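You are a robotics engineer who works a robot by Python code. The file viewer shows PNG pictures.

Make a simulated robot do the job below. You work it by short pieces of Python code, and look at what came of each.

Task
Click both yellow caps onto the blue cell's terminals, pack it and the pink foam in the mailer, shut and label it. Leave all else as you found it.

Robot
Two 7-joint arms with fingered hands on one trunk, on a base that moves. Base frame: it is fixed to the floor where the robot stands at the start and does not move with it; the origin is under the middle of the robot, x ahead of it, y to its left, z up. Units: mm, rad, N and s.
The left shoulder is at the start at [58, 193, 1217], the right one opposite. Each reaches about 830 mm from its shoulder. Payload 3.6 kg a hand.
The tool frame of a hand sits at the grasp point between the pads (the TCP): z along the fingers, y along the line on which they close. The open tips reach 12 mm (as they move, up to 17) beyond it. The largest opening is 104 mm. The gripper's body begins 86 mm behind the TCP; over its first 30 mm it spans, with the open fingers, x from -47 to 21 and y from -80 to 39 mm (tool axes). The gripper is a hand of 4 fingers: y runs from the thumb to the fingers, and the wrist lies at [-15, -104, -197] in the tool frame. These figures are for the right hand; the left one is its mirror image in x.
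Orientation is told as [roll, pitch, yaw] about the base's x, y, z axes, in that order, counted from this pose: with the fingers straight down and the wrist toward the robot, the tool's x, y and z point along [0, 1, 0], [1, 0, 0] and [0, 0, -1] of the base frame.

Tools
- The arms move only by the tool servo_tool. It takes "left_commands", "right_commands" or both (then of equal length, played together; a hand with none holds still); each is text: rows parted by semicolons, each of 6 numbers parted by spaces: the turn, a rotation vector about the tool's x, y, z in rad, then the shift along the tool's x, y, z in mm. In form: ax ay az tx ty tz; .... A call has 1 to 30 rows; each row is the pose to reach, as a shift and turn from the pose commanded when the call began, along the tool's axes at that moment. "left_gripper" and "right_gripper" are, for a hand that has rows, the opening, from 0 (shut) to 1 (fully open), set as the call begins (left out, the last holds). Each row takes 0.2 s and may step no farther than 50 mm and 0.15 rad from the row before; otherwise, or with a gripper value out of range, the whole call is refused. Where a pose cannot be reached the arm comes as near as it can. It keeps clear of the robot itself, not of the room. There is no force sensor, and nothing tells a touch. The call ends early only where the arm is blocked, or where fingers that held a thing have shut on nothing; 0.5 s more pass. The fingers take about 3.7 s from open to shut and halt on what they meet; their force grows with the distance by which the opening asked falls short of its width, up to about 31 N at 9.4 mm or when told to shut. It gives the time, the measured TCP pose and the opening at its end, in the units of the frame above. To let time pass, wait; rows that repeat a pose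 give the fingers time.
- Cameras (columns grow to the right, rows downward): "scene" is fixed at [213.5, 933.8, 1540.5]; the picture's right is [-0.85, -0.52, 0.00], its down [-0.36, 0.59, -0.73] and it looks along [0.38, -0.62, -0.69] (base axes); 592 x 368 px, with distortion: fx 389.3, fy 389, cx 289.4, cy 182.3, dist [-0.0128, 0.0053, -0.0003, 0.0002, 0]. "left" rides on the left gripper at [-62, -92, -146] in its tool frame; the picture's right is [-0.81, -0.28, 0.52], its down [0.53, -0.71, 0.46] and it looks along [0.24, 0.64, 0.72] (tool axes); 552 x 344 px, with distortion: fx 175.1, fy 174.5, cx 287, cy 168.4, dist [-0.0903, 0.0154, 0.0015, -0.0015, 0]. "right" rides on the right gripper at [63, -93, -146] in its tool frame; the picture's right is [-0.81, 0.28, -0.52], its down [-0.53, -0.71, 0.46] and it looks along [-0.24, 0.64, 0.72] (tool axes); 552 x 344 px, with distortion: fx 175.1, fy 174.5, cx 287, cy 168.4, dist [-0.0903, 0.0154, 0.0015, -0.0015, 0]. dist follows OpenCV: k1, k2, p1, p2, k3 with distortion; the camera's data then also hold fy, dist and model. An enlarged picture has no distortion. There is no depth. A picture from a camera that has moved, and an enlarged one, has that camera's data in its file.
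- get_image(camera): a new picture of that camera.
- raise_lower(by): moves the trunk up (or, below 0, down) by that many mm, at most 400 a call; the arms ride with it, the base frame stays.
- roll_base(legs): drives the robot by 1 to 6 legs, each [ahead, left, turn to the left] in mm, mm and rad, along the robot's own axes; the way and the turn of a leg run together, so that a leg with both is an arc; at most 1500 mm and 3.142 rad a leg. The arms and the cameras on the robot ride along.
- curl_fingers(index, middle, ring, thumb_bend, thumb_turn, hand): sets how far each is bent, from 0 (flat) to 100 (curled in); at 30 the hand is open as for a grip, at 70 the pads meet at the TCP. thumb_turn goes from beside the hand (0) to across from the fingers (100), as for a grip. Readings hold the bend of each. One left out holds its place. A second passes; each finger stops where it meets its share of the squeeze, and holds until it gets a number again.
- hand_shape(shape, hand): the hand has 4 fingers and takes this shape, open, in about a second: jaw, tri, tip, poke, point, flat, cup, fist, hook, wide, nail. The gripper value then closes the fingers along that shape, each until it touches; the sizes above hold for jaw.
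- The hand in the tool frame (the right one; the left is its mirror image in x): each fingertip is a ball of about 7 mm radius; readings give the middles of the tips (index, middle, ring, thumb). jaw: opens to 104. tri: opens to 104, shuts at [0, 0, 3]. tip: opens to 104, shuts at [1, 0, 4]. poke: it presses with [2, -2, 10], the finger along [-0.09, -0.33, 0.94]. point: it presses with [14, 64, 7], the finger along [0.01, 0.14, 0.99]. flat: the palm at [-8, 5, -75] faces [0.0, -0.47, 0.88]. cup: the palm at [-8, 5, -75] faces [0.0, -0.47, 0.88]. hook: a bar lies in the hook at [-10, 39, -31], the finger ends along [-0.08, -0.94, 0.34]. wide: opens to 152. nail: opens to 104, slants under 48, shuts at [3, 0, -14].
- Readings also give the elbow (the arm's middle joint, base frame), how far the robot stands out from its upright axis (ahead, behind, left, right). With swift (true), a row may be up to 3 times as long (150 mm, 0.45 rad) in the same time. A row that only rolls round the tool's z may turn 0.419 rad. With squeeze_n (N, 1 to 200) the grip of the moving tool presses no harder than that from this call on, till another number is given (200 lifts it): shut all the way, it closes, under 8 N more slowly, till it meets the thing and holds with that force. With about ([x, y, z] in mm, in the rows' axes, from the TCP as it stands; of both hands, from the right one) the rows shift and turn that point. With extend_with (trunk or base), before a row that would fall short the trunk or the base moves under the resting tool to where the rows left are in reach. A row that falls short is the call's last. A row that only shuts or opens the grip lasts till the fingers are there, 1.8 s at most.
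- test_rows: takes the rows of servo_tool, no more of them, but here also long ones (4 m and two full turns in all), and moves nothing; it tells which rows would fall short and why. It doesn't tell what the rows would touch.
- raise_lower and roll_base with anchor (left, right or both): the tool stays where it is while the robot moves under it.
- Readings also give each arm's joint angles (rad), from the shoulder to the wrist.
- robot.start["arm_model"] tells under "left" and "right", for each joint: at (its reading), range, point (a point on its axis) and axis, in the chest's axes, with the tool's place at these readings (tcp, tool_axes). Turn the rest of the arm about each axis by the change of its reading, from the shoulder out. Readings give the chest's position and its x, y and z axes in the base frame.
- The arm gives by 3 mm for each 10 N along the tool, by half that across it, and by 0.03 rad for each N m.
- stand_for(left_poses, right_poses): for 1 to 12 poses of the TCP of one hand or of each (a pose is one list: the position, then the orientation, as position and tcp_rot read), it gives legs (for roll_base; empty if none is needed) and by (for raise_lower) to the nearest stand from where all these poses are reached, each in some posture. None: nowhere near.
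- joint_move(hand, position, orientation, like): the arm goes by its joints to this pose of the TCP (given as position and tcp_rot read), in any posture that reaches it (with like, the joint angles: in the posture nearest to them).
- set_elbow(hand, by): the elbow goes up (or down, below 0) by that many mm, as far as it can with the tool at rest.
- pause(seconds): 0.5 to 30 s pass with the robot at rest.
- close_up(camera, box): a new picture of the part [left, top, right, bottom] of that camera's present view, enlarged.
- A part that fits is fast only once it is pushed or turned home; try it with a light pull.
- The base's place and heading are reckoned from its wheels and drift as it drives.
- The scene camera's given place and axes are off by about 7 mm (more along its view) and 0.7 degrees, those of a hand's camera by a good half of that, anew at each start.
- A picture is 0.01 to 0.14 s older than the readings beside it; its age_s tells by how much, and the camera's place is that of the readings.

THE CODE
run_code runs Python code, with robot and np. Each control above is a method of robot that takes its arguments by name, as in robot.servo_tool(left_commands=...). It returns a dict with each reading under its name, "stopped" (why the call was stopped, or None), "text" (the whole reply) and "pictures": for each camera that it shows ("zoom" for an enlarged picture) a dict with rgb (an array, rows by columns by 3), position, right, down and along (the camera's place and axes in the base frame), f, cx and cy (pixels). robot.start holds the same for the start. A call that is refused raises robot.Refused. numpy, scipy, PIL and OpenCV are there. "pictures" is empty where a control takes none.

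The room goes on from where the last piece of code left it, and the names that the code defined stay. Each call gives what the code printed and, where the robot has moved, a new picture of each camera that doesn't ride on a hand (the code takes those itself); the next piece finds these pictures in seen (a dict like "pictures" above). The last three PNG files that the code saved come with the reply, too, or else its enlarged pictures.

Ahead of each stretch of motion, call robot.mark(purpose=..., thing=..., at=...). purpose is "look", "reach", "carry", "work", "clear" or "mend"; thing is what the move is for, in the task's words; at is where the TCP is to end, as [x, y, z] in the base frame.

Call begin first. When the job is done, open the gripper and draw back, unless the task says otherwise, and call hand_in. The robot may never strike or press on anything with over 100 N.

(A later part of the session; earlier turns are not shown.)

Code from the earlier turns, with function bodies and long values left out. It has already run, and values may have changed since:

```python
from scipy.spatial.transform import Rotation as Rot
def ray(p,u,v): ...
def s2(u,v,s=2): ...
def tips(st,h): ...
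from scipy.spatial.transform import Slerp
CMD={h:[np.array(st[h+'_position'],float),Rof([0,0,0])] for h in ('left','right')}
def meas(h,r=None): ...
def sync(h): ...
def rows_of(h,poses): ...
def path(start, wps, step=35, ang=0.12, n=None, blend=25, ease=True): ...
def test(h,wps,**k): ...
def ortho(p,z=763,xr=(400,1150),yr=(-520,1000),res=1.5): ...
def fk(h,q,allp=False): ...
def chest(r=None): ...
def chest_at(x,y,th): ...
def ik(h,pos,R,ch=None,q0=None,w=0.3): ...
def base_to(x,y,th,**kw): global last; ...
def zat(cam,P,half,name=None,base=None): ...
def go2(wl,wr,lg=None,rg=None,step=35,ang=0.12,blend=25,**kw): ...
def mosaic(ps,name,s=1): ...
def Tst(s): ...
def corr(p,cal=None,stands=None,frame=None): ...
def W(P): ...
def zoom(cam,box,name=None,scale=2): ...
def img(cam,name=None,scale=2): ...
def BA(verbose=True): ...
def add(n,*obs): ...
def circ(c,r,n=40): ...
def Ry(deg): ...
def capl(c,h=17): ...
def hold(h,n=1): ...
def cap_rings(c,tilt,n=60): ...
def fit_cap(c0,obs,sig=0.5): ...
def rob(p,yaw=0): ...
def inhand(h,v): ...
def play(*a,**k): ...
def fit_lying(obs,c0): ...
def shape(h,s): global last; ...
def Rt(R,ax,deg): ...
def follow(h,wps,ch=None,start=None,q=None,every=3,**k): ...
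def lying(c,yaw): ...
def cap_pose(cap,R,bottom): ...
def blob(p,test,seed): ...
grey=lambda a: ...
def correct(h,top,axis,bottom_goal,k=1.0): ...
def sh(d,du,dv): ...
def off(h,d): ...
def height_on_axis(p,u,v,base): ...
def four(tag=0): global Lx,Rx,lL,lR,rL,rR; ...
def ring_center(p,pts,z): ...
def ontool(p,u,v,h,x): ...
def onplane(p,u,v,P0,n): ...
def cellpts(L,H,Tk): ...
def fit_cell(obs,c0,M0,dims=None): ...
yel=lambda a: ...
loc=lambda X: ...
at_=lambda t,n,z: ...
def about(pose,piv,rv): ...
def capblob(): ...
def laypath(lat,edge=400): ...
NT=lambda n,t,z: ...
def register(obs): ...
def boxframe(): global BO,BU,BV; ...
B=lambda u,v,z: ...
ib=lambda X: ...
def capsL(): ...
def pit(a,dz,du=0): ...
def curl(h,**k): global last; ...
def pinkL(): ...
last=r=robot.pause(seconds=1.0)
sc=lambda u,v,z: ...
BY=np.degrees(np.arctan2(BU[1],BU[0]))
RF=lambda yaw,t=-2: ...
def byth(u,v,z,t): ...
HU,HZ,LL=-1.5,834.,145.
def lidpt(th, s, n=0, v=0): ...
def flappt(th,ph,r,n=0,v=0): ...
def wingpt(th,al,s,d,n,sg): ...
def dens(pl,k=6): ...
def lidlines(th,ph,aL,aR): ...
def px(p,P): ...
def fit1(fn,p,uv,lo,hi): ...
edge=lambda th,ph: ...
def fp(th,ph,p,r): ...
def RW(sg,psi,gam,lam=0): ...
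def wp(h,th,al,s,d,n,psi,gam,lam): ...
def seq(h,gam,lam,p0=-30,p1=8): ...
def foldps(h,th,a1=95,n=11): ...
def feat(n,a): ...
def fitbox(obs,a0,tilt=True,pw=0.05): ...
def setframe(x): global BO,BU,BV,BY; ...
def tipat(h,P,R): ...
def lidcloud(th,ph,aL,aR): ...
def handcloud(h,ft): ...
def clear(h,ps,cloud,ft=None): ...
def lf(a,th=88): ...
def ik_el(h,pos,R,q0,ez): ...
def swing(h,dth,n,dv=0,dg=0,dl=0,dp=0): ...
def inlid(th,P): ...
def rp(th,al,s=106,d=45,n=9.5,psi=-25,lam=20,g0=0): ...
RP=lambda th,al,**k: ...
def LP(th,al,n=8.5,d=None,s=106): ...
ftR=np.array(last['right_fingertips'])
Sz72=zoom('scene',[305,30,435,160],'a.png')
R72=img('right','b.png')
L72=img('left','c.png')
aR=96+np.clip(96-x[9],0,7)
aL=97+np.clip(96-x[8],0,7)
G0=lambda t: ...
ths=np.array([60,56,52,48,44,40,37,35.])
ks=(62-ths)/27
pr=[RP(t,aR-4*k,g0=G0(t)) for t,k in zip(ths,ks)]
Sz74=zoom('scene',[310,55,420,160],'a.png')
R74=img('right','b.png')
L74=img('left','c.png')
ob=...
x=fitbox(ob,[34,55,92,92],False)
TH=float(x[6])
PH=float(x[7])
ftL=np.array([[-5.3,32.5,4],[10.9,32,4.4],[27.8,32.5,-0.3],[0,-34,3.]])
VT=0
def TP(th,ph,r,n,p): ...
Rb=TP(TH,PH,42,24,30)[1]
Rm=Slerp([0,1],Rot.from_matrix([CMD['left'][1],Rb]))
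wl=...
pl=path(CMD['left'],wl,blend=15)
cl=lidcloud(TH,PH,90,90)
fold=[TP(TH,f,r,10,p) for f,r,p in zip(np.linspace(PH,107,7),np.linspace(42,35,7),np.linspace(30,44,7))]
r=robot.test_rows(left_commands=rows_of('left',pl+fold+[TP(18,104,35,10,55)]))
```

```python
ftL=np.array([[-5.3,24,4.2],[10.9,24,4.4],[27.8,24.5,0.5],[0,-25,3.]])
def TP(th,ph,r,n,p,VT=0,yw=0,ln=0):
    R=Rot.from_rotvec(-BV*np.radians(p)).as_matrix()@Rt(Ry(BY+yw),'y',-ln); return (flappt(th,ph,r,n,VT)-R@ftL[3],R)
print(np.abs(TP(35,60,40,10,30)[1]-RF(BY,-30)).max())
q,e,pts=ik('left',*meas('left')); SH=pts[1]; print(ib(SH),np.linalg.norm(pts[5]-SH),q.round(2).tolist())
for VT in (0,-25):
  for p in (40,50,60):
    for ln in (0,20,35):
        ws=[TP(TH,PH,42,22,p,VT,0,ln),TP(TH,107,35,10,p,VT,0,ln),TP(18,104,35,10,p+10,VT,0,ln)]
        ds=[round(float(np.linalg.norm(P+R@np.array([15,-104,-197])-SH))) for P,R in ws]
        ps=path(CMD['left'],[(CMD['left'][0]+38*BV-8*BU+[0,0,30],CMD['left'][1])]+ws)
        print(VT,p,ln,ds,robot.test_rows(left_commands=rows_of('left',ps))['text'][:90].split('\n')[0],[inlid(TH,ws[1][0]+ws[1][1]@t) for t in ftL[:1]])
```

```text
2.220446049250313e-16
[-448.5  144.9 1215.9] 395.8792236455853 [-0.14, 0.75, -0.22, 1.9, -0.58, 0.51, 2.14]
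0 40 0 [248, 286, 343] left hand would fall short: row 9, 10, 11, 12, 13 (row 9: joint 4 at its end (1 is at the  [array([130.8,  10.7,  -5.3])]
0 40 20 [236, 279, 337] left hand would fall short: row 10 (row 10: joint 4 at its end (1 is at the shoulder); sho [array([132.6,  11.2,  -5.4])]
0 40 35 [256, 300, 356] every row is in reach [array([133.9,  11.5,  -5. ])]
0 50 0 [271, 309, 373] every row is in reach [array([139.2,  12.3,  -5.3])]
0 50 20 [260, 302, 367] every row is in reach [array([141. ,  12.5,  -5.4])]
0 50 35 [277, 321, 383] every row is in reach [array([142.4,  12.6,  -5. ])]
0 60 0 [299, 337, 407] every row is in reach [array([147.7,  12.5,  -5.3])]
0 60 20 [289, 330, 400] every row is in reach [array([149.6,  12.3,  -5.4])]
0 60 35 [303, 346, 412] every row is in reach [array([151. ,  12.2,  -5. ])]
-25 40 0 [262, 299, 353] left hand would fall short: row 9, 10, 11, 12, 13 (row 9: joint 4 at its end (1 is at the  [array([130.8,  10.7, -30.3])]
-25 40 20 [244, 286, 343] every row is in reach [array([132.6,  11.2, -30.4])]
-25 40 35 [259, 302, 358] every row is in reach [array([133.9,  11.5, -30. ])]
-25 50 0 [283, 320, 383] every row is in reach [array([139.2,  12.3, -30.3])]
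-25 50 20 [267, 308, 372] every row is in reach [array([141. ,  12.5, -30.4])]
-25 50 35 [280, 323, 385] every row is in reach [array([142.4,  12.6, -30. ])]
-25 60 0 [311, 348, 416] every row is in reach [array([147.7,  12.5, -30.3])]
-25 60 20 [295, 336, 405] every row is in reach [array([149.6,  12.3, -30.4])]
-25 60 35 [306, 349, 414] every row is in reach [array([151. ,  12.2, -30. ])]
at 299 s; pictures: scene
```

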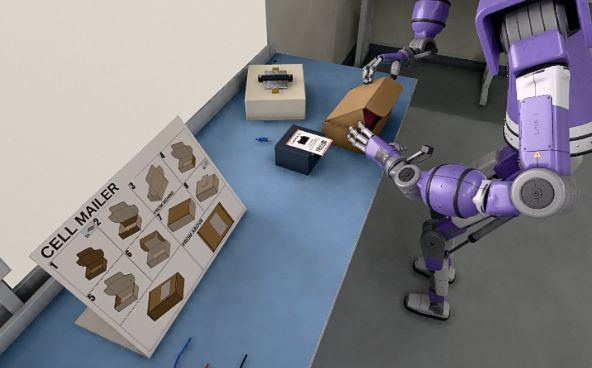

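```python
setframe(x*0.7)
pre=TP(TH,PH,42,21,54); Rm=Slerp([0,1],Rot.from_matrix([CMD['left'][1],pre[1]]))
wl=[(CMD['left'][0]+42*BV-4*BU+[0,0,22],CMD['left'][1]),(B(-180,118,920),Rm(0.35).as_matrix()),(B(-165,45,952),Rm(0.8).as_matrix()),pre]
pl=path(CMD['left'],wl,n=15,blend=15); cl=lidcloud(TH,PH,90,90)
c1,c2=clear('left',pl,cl),clear('left',pl,cl,ftL); print(c1,c2)
fold=[TP(TH,f,r,10,p) for f,r,p in zip(np.linspace(PH,107,7),np.linspace(42,34,7),np.linspace(53,43,7))]
r=robot.test_rows(left_commands=rows_of('left',pl+fold+[TP(18,104,34,10,55)])); print(r['text'][:150])
assert r['text'].startswith('every row') and min(c1.min(),c2.min())>6
robot.mark(purpose='reach',thing="mailer's front flap",at=pre[0].tolist())
play(left=pl,lg=0.22,squeeze_n=200)
print(last['left_shape'],last['left_fingertips']); print([ib(t) for t in tips(last,'left')],[ib(t) for t in tips(last,'right')])
Sz75=zoom('scene',[310,55,420,160],'a.png'); R75=img('right','b.png'); L75=img('left','c.png')
```

```text
frame [666.3 -58.7   0. ] 3.52
[11.1 34.6 35.3 32.2 36.5 47.4 42.7 37.6 32.7 28.1 24.  20.1 12.5  5.4
  2.8] [31.9 38.6 30.8 22.3 18.8 20.5 16.2 16.  17.7 20.8 23.6 25.8 21.2 15.9
 13.4]
left hand would fall short: row 9, 10, 11, 12, 13, 14 (row 9: joint 4 at its end (1 is at the shoulder); short by 3.0 mm and 0.017 rad; the last pose 
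Traceback (most recent call last):
  File "code159", line 8, in <module>
    assert r['text'].startswith('every row') and min(c1.min(),c2.min())>6
           ^^^^^^^^^^^^^^^^^^^^^^^^^^^^^^^^^^^^^^^^^^^^^^^^^^^^^^^^^^^^^^
AssertionError
at 299 s; pictures: scene
```

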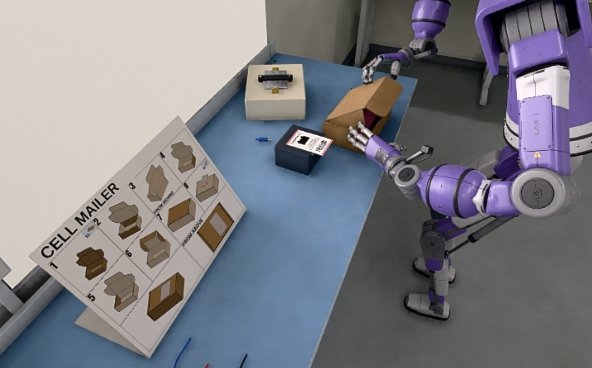

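```python
pre=TP(TH,PH,42,20,62); Rm=Slerp([0,1],Rot.from_matrix([CMD['left'][1],RF(BY,-74)]))
wl=[(CMD['left'][0]+42*BV-4*BU+[0,0,22],CMD['left'][1]),(B(-178,118,918),Rm(0.35).as_matrix()),(B(-163,45,950),Rm(0.8).as_matrix()),pre]
pl=path(CMD['left'],wl,n=15,blend=15)
c1,c2=clear('left',pl,cl),clear('left',pl,cl,ftL); print(c1,c2)
fold=[TP(TH,f,r,10,p) for f,r,p in zip(np.linspace(PH,107,7),np.linspace(42,34,7),np.linspace(59,43,7))]
r=robot.test_rows(left_commands=rows_of('left',pl+fold+[TP(18,104,34,10,55)])); print(r['text'][:150])
assert r['text'].startswith('every row') and min(c1[:10].min(),c2.min())>6
robot.mark(purpose='reach',thing="mailer's front flap",at=pre[0].tolist())
play(left=pl,lg=0.22,squeeze_n=200)
print(last['left_shape'],last['left_fingertips']); print([ib(t) for t in tips(last,'left')],[ib(t) for t in tips(last,'right')])
Sz75=zoom('scene',[310,55,420,160],'a.png'); R75=img('right','b.png'); L75=img('left','c.png')
```

```text
[12.3 36.3 36.7 35.2 41.  47.2 37.6 31.2 24.6 17.9 11.   4.1  0.6  0.2
  0.4] [32.1 38.7 30.5 22.9 19.8 16.9 10.7  9.  10.8 12.8 15.3 17.7 16.7 13.9
 12.5]
every row is in reach
left fingertips at the last pose, as now bent (base frame): [[565.0, -79.0, 941.0], [572.0, -54.0, 956.0], [561.0, -33.0, 958.0]
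t 304.4 stopped: None
left [508.8 -67.7 946.1] [0.005, -1.08, 0.06] err [-0.8  0.6  0.9] rot err [0.002, 0.002, 0.003] gap 33.4 wide
wide [[-6.4, 22.7, 3.3], [10.9, 24.2, 3.8], [26.8, 23.8, 0.3], [0.0, -24.8, 3.1]]
[array([-144.2,   -5.8,  964.5]), array([-143.1,   11.5,  965.7]), array([-146.4,   27.4,  967. ]), array([-166.7,    0.7,  922.8])] [array([-76.8, -82.8, 892.2]), array([-64. , -89.8, 883.5]), array([ -53.3, -101.2,  877.7]), array([-118.2, -107.5,  861.9])]
at 304 s; pictures: scene, a.png, b.png, c.png
```

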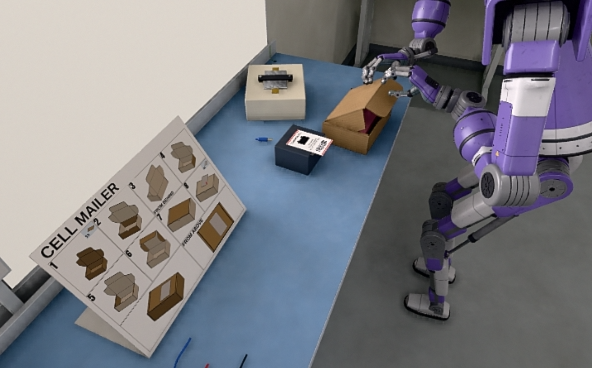

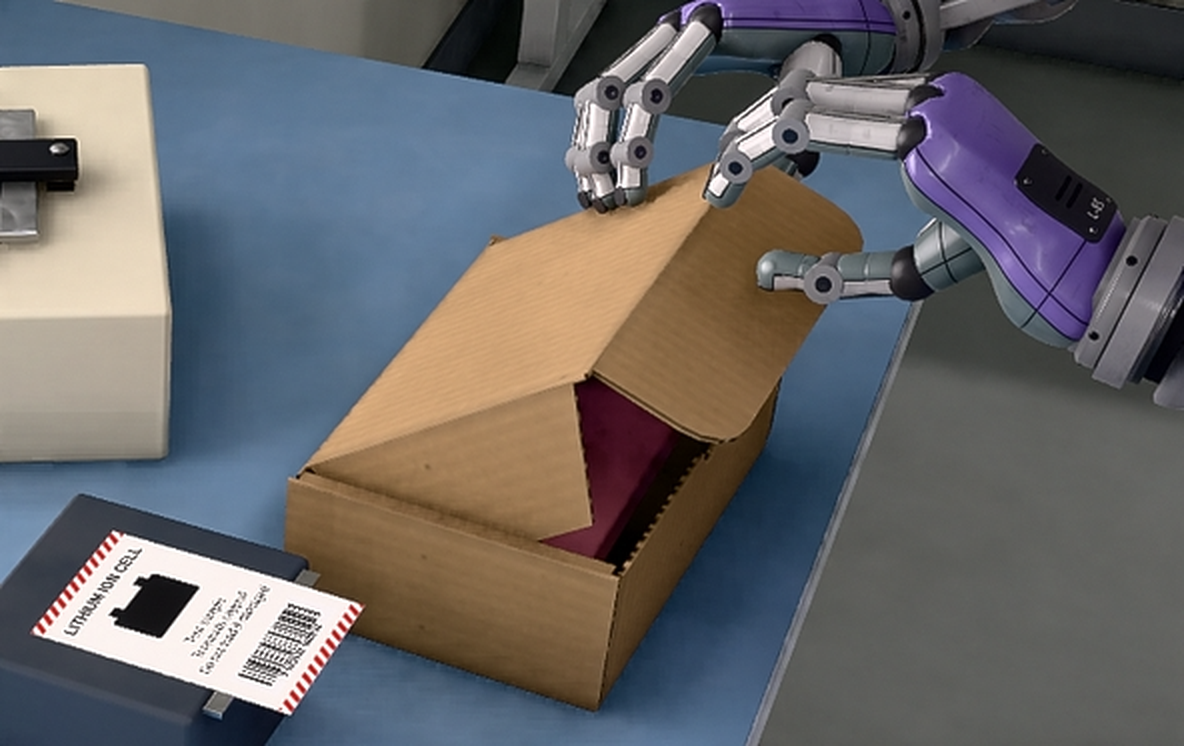

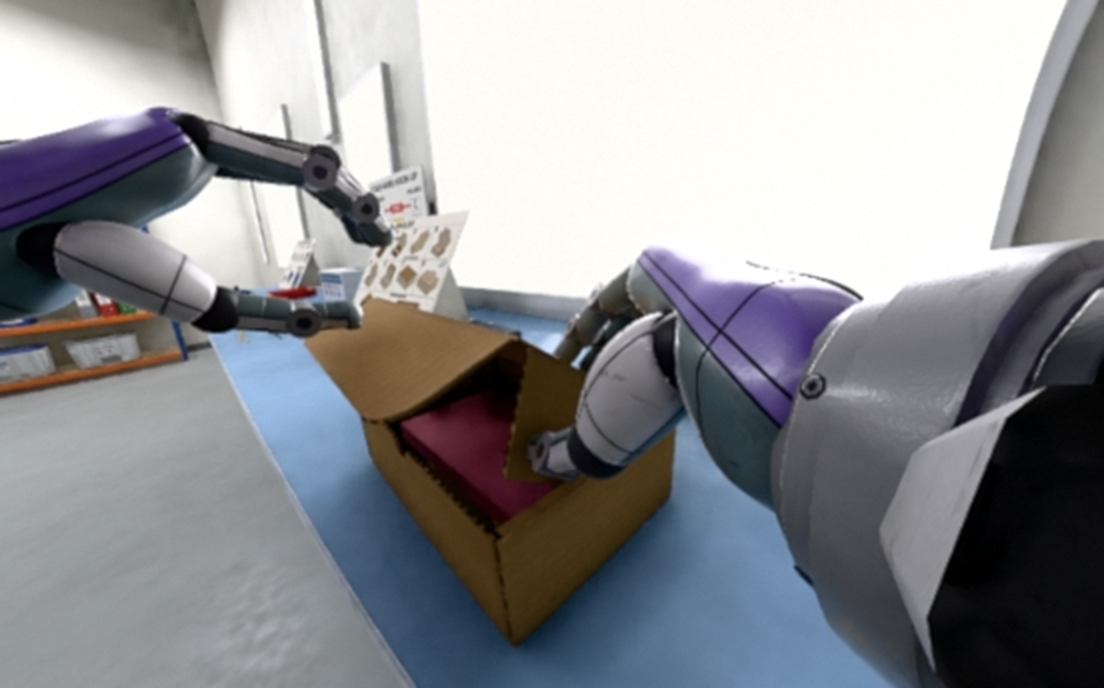

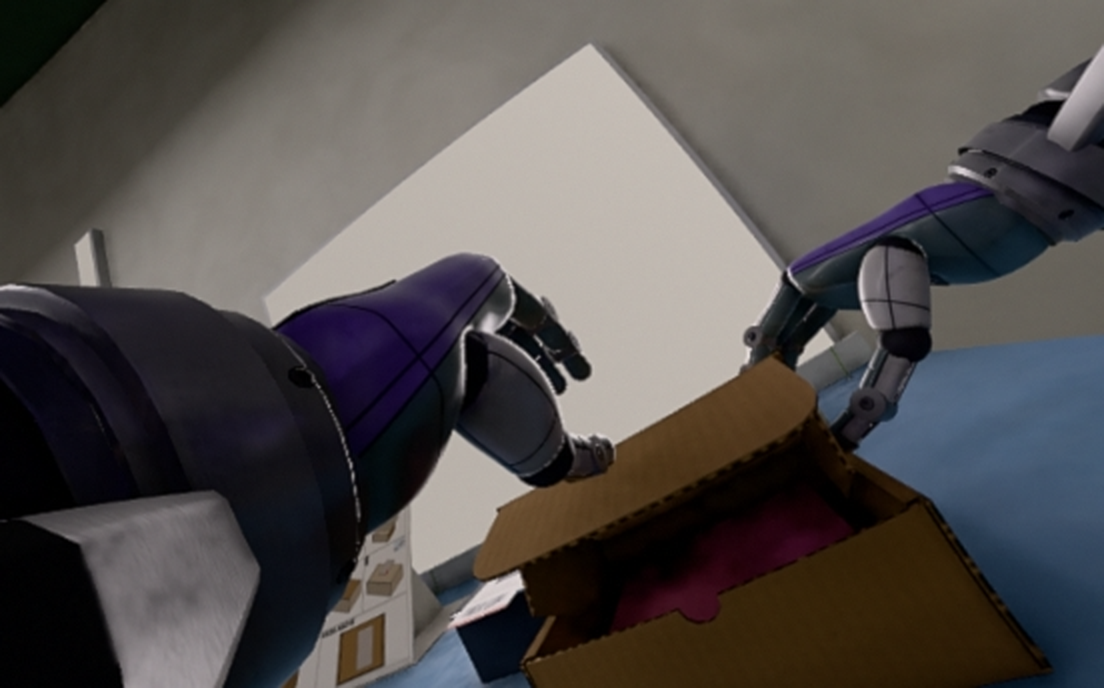

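```python
ftL=np.array(last['left_fingertips'])
fold=[TP(TH-0.5,f,r,10,p) for f,r,p in zip(np.linspace(PH,105,8),np.linspace(42,34,8),np.linspace(59,43,8))]
tc=CMD['right'][0]+CMD['right'][1]@ftR[1]
pr=[about(CMD['right'],tc,CMD['right'][1][:,0]*np.radians(a)) for a in (3,6,9,12,14,15,15,15)]
print(ib(pr[-1][0]+pr[-1][1]@ftR[3]))
r=robot.test_rows(left_commands=rows_of('left',fold),right_commands=rows_of('right',pr)); assert r['text'].startswith('every row') and ib(pr[-1][0]+pr[-1][1]@ftR[3])[1]<-112
robot.mark(purpose='work',thing="mailer's front flap",at=fold[-1][0].tolist())
play(left=fold,right=pr)
print([ib(t) for t in tips(last,'left')],[ib(t) for t in tips(last,'right')])
Sz76=zoom('scene',[315,70,405,160],'a.png'); Rz76=zoom('right',[140,140,330,300],'b.png'); Lz76=zoom('left',[210,150,510,344],'c.png')
```

```text
[-117.9 -118.6  870.5]
t 306.5 stopped: None
left [539.9 -67.2 907.9] [-0.003, -0.743, 0.061] err [-1.2 -0.8  0.4] rot err [-0.003, 0.007, -0.002] gap 34.6 wide
right [ 579.  -167.9  883.2] [0.696, -0.329, 0.688] err [0.5 0.4 0.8] rot err [0.002, -0.004, -0.001] gap 43.7 wide
[array([-107.8,   -7.2,  920.8]), array([-106.3,   10.1,  921.4]), array([-108.9,   26. ,  923.7]), array([-144.5,   -1. ,  887.9])] [array([-76.1, -81.5, 893.7]), array([-65.9, -90.5, 883.2]), array([ -54.2, -100.3,  876.3]), array([-117.3, -118.4,  870.9])]
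at 306 s; pictures: scene, a.png, b.png, c.png
```

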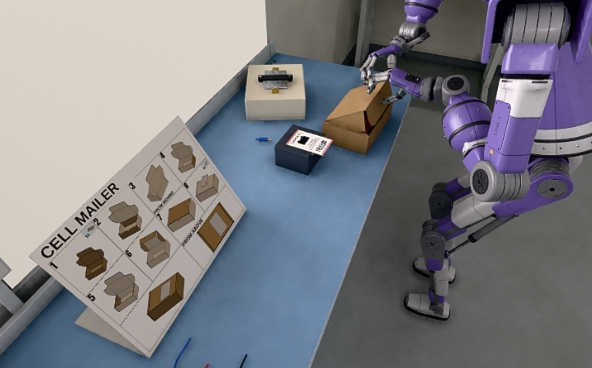

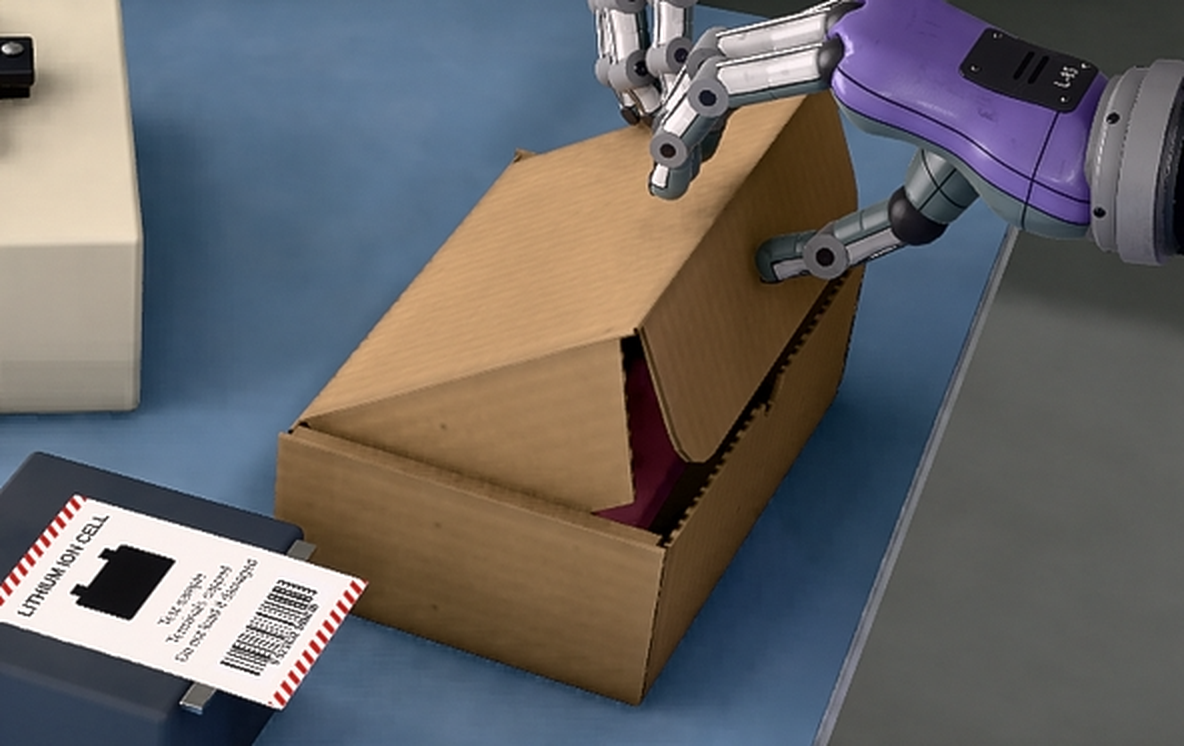

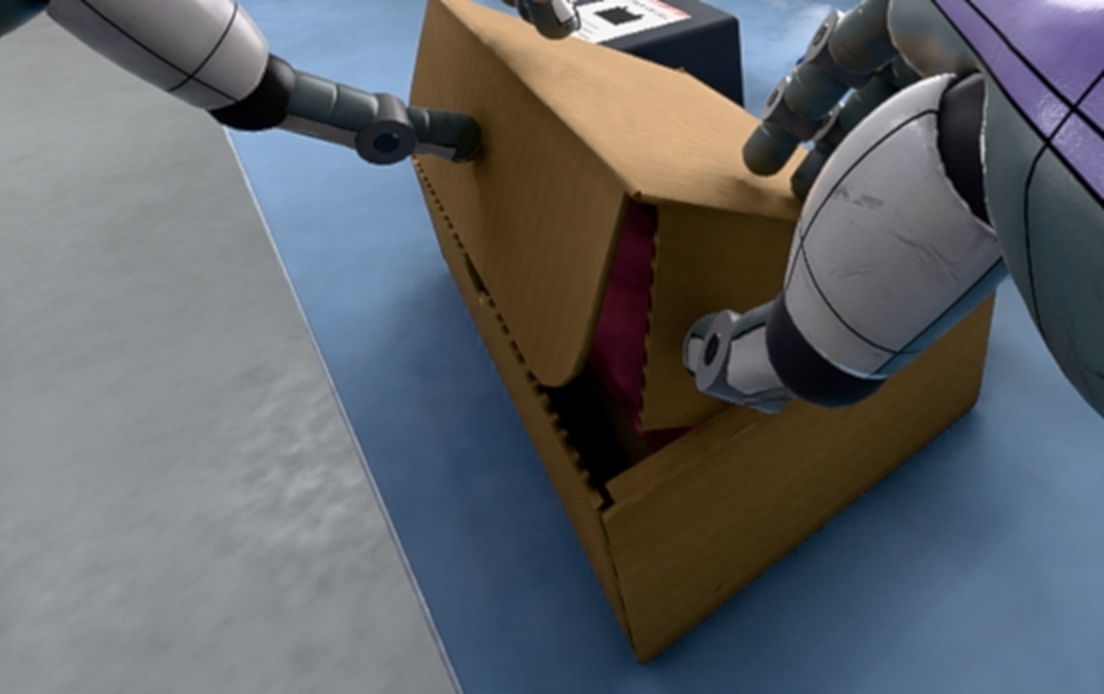

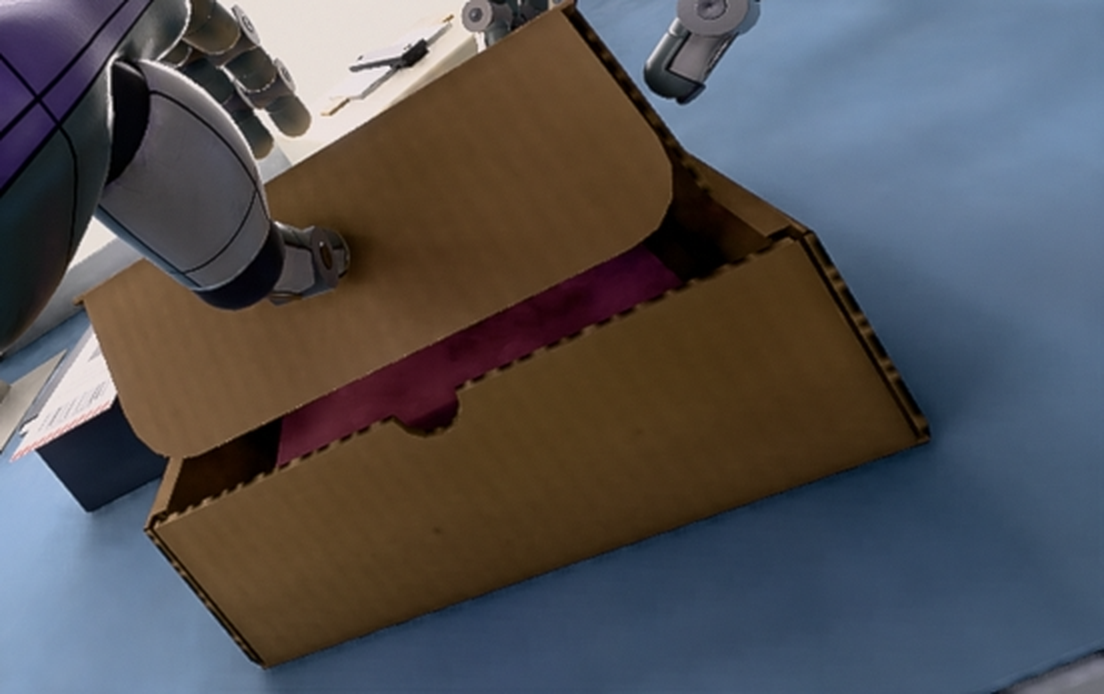

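```python
def uz(*obs):
    A=[];b=[]
    for p,u,v in obs:
        o,d=ray(corr(p),*s2(u,v)); o=ib(o); d=np.array([d@BU,d[2]]); n=np.array([-d[1],d[0]])/np.linalg.norm(d); A.append(n); b.append(n@o[[0,2]])
    A=np.array(A); b=np.array(b); X=np.linalg.lstsq(A,b,rcond=None)[0]; return X,A@X-b
E,e=uz((Lz76,400,359),(Lz76,550,290),(Sz76,745,405),(Rz76,500,313)); print('flap edge',E,e)
print('wall outer top',uz((Lz76,560,346),(Lz76,300,463),(Sz76,722,478),(Rz76,556,440)))
print('crease',uz((Lz76,400,103),(Sz76,700,235),(Rz76,560,120)))
ob=[('cL',Sz76,637,329),('BLt',Sz76,279,435),('FLt',Sz76,664,547),('FLb',Sz76,641,705),('wL',Sz76,633,503),('wR',Rz76,643,432),('cR',Rz76,637,194),('FRt',Rz76,606,514),('FRb',Rz76,644,664),('BRb',Rz76,977,405),('cL',Lz76,78,301),('cR',Lz76,570,6),('edge',Lz76,400,359),('edge',Sz76,745,405),('edge',Rz76,500,313),('FRb',Lz76,930,438),('FLb',Lz76,258,668),('nL',Lz76,394,419),('nR',Lz76,459,390)]
x=fitbox(ob,[34,100,90,90],False)
for dt in (0,4,8,12,16):
    a=np.radians(dt); d=E-[HU,HZ]; print(dt,np.array([d[0]*np.cos(a)-d[1]*np.sin(a),d[0]*np.sin(a)+d[1]*np.cos(a)])+[HU,HZ])
print([inlid(x[6],t) for t in tips(last,'left')],[inlid(x[6],t) for t in tips(last,'right')])
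```

```text
flap edge [-152.3  850.4] [-0.1  0.3 -0.7  0.6]
wall outer top (array([-153.3,  833.3]), array([-0.3,  0.2,  0.4, -0.3]))
crease (array([-124.9,  910.9]), array([-0.1, -1.1,  1.2]))
shift [-1.4 -1.  -0. ] rot [-0.  0. -0.] th,ph,aL,aR [32.  98.3 87.  88.7] res [0.5 1.9 1.4 0.4 0.2 1.5 1.4 1.7 2.6 1.4 2.1 1.4 0.3 1.  0.7 2.3 2.  1.4
 2.4]
0 [-152.3  850.4]
4 [-153.1  839.9]
8 [-153.2  829.3]
12 [-152.5  818.7]
16 [-151.   808.2]
[array([136.1,  17.4,  -7.2]), array([135.2,  18.7,  10.1]), array([138.6,  19.3,  26. ]), array([149.8, -29.9,  -1. ])] [array([ 94.9,  11.1, -81.5]), array([ 80.6,   7.7, -90.5]), array([  67.1,    8. , -100.3]), array([ 117.7,  -30. , -118.4])]
at 306 s; pictures: none, as the robot has not moved
```

```python
H=lidpt(90,0)
def rotL(pose,deg): return about(pose,H,-BV*np.radians(deg))
def shiftR(deg):
    t=tips(last,'right')[1]; Q=Rot.from_rotvec(-BV*np.radians(deg)).as_matrix(); P,R=about(CMD['right'],t,-BV*np.radians(deg*0.7)); return (P+H+Q@(t-H)-t,R)
pl=[off('left',2.2*BU-[0,0,1.5]),off('left',4.6*BU-[0,0,3]),rotL(off('left',4.9*BU-[0,0,3.5]),2)]
pr=[shiftR(0),shiftR(0),shiftR(2)]
r=robot.test_rows(left_commands=rows_of('left',pl+[rotL(pl[-1],a) for a in (4,8,12)]),right_commands=rows_of('right',pr+[shiftR(a) for a in (6,10,14)])); print(r['text'][:150]); assert r['text'].startswith('every row')
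play(left=pl,right=pr)
print([ib(t) for t in tips(last,'left')],[ib(t) for t in tips(last,'right')])
Sz77=zoom('scene',[315,70,405,160],'a.png'); Rz77=zoom('right',[140,140,330,300],'b.png'); Lz77=zoom('left',[210,150,510,344],'c.png')
```

```text
every row is in reach
left fingertips at the last pose, as now bent (base frame): [[548.0, -72.0, 890.0], [548.0, -55.0, 891.0], [544.0, -40.0, 893.0]
t 307.6 stopped: None
left [541.  -66.4 899.9] [-0.002, -0.779, 0.061] err [-2.7 -0.2  0.1] rot err [-0.002, 0.006, -0.002] gap 34.0 wide
right [ 577.3 -168.7  880.7] [0.677, -0.351, 0.694] err [ 0.4 -0.3  1.3] rot err [0.0, -0.008, -0.001] gap 43.6 wide
[array([-107.1,   -6.4,  913.5]), array([-105.7,   10.9,  914.2]), array([-108.4,   26.8,  916.4]), array([-140.6,   -0. ,  880.8])] [array([-78.2, -82.2, 891.7]), array([-67.6, -91.2, 881.5]), array([ -55.7, -101. ,  874.9]), array([-118.6, -119.2,  867.8])]
at 308 s; pictures: scene, a.png, b.png, c.png
```

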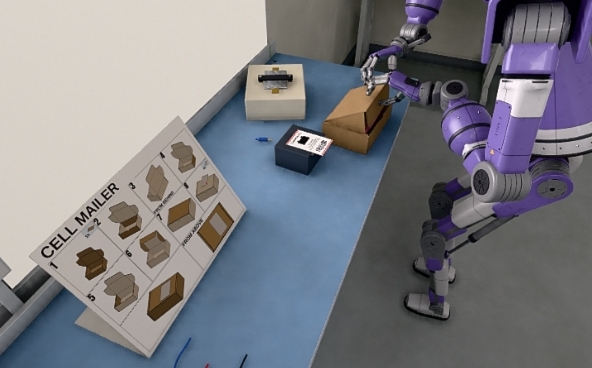

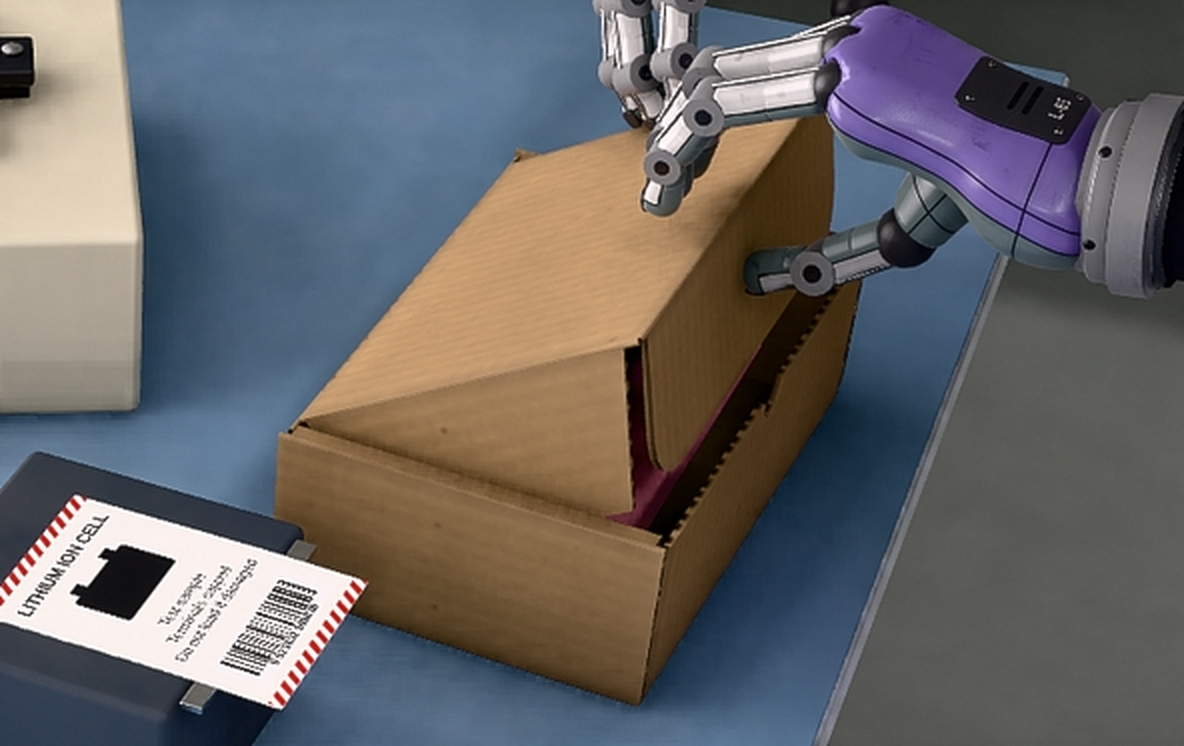

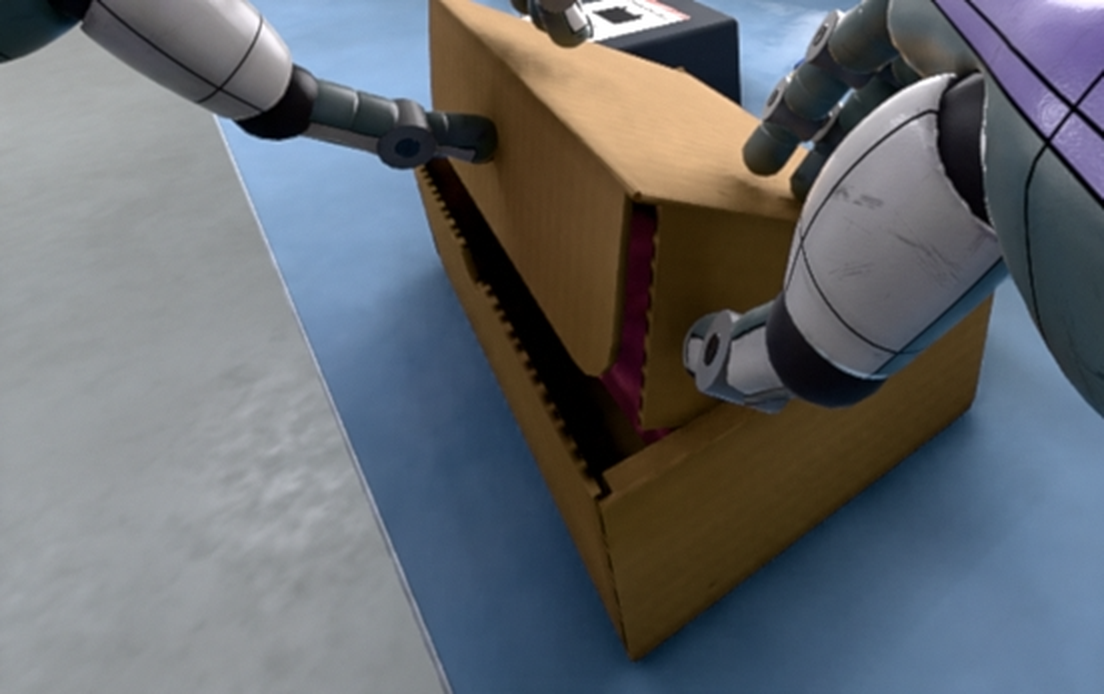

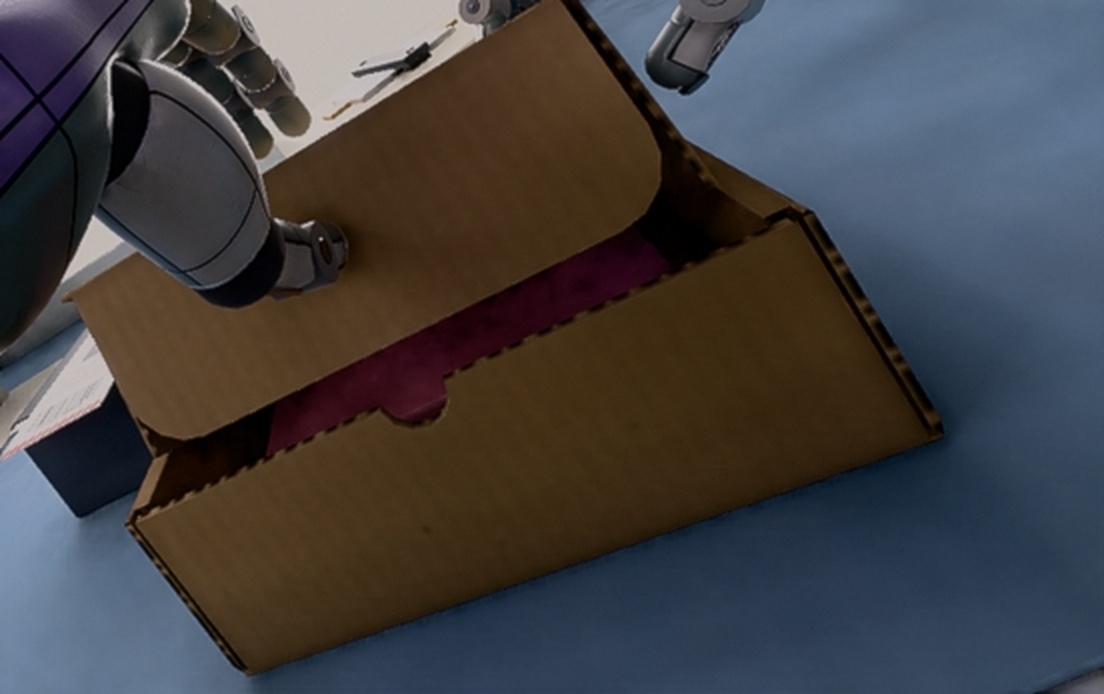

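```python
E,e=uz((Lz77,400,342),(Lz77,550,271),(Sz77,720,402),(Rz77,520,276)); print('flap edge',E,e)
assert E[0]>-147.5
angs=[1.5,4,6.5,9,11]
pl=[rotL(off('left',-BU*2.0*min(a/6,1)),a) for a in angs]; pr=[shiftR(a) for a in angs]
robot.mark(purpose='work',thing="mailer's lid",at=pl[-1][0].tolist())
play(left=pl,right=pr)
print([ib(t) for t in tips(last,'left')],[ib(t) for t in tips(last,'right')])
Sz78=zoom('scene',[315,70,405,160],'a.png'); Rz78=zoom('right',[140,120,330,280],'b.png'); Lz78=zoom('left',[210,150,510,344],'c.png')
```

```text
flap edge [-140.7  841.7] [-0.1  0.3 -1.   0.9]
t 309.0 stopped: None
left [530.5 -67.  875.2] [-0.003, -0.969, 0.067] err [-0.9 -0.   0.2] rot err [-0.002, 0.008, 0.003] gap 32.7 wide
right [ 570.1 -168.3  863. ] [0.595, -0.455, 0.722] err [0.5 0.6 0.9] rot err [0.003, -0.002, -0.005] gap 43.5 wide
[array([-120.5,   -6.3,  892.1]), array([-119.3,   11. ,  893. ]), array([-122.4,   26.9,  894.6]), array([-147.2,   -0.1,  853.6])] [array([-86.8, -81.4, 876.2]), array([-74.8, -91.3, 867.1]), array([ -62.5, -100.3,  862.4]), array([-124. , -118.2,  847.2])]
at 309 s; pictures: scene, a.png, b.png, c.png
```

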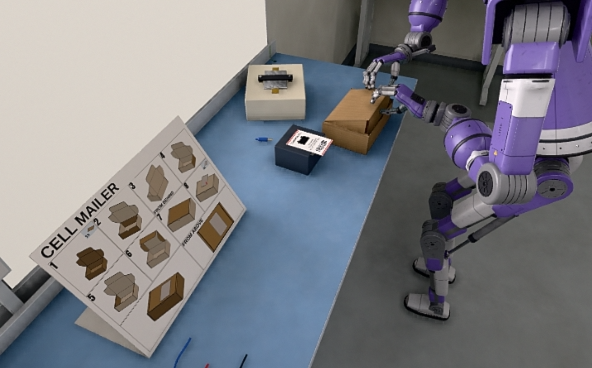

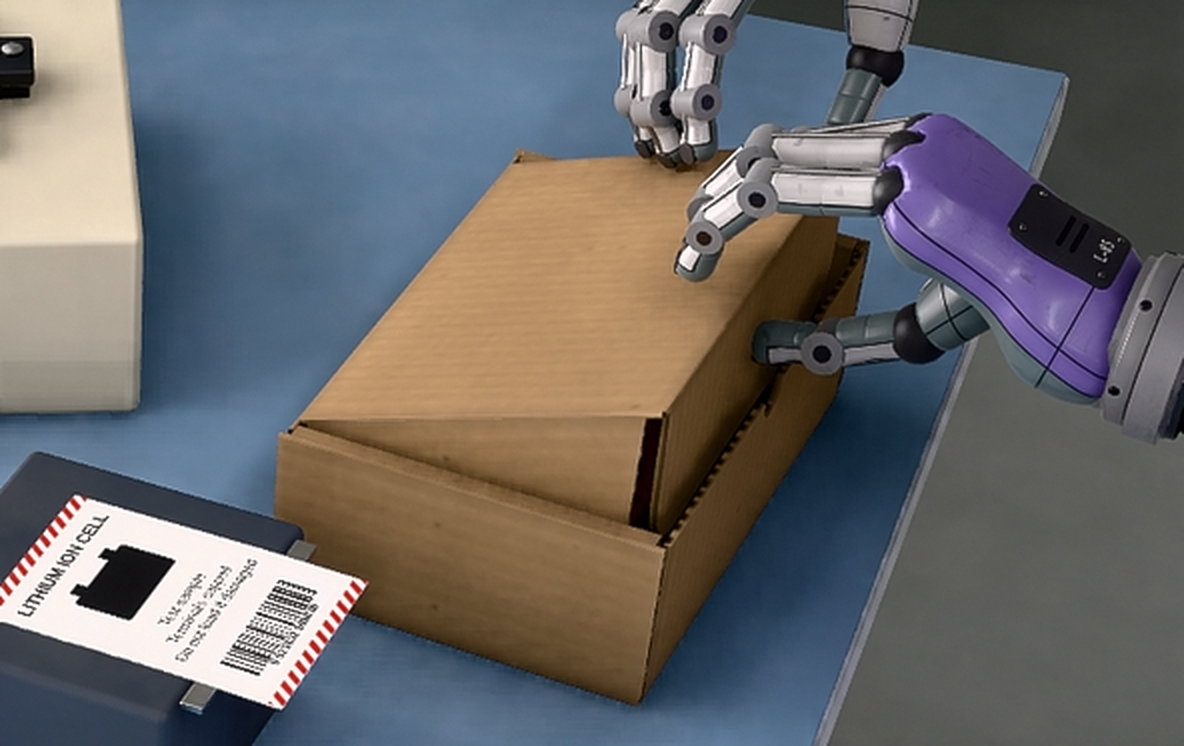

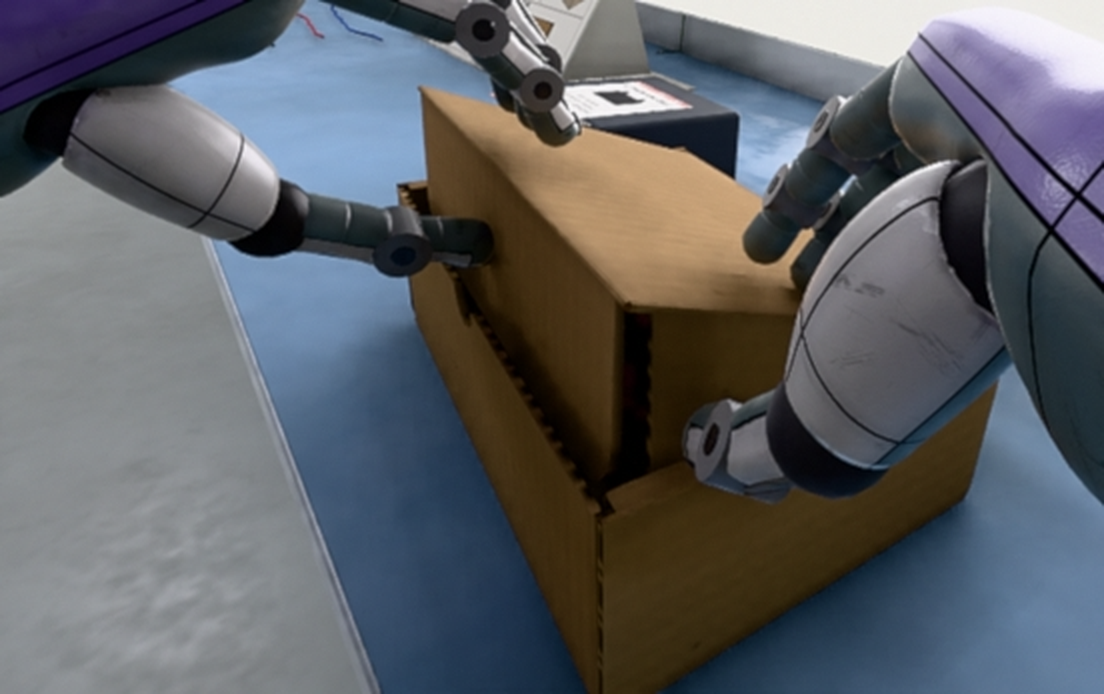

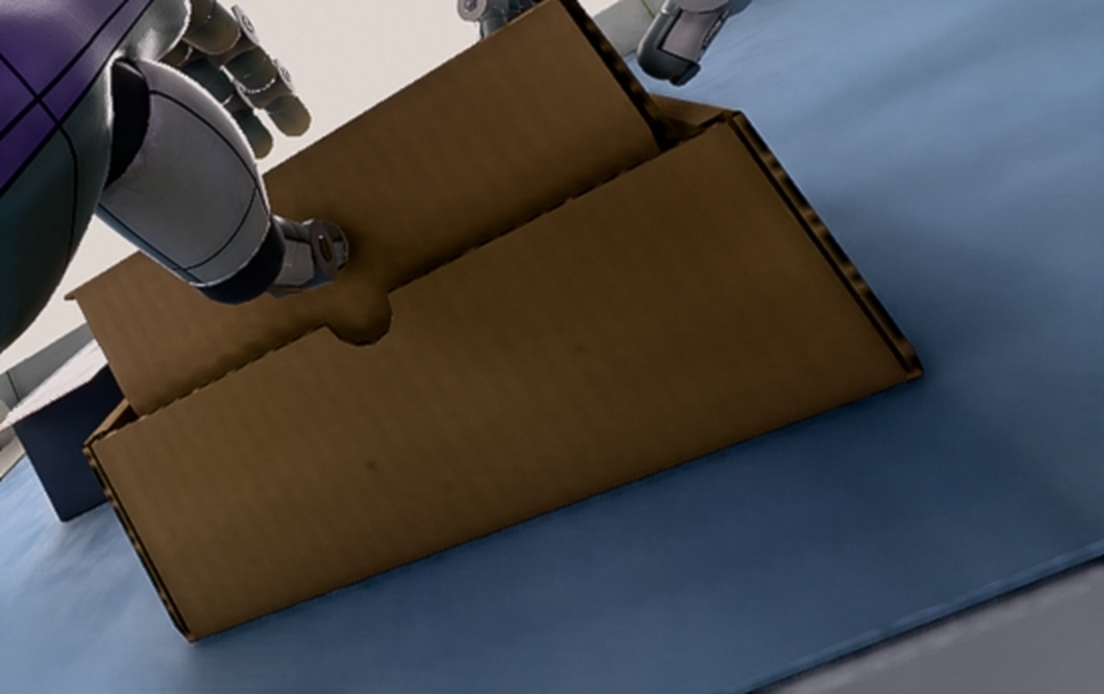

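```python
fT=np.array([3,39.5,4.])
def FP(th,n,p,s=128): R=RF(BY,-p); return (lidpt(th,s,n,2)-R@fT,R)
play(left=path(CMD['left'],[FP(20,9,38)],n=5),lg=0.42)
fT=np.mean(last['left_fingertips'][:2],0); print(fT,[ib(t) for t in tips(last,'left')])
pl=[FP(t,8.5,36) for t in (18.5,16,13,10,7,4.5,2.5,1.2)]
park=(B(-85,-185,925),CMD['right'][1])
pr=path(CMD['right'],[off('right',-18*BV+[0,0,22]),park],n=8,blend=10)
r=robot.test_rows(left_commands=rows_of('left',pl),right_commands=rows_of('right',pr)); print(r['text'][:100]); assert r['text'].startswith('every row')
robot.mark(purpose='work',thing="mailer's lid",at=pl[-1][0].tolist())
play(left=pl,right=pr)
print([ib(t) for t in tips(last,'left')])
Sz79=zoom('scene',[315,70,405,160],'a.png'); R79=img('right','b.png'); Lz79=zoom('left',[210,100,510,294],'c.png')
```

```text
t 310.4 stopped: None
left [513.4 -69.1 864.5] [0.004, -0.659, 0.055] err [-1.  -0.1 -0.6] rot err [0.003, 0.004, -0.004] gap 65.1 wide
[ 2.5 39.   4.3] [array([-120. ,   -7.7,  884.6]), array([-119.4,   10.2,  885.4]), array([-121.8,   26.3,  887.4]), array([-182.8,   -0.6,  838.2])]
every row is in reach
left fingertips at the last pose, as now bent (base frame): [[537.0, -74.0, 84
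t 312.5 stopped: None
left [502.9 -69.3 826. ] [0.001, -0.628, 0.059] err [-0.3 -0.2  0.3] rot err [0.001, 0.0, -0.002] gap 66.5 wide
right [ 593.7 -247.7  925.2] [0.598, -0.45, 0.723] err [0.9 0.8 0.2] rot err [0.001, 0.004, -0.003] gap 44.2 wide
[array([-128.7,   -7.1,  845.1]), array([-128.5,   10.6,  844.9]), array([-131.6,   26.8,  847.8]), array([-194.1,   -0.3,  800.6])]
at 312 s; pictures: scene, a.png, b.png, c.png
```

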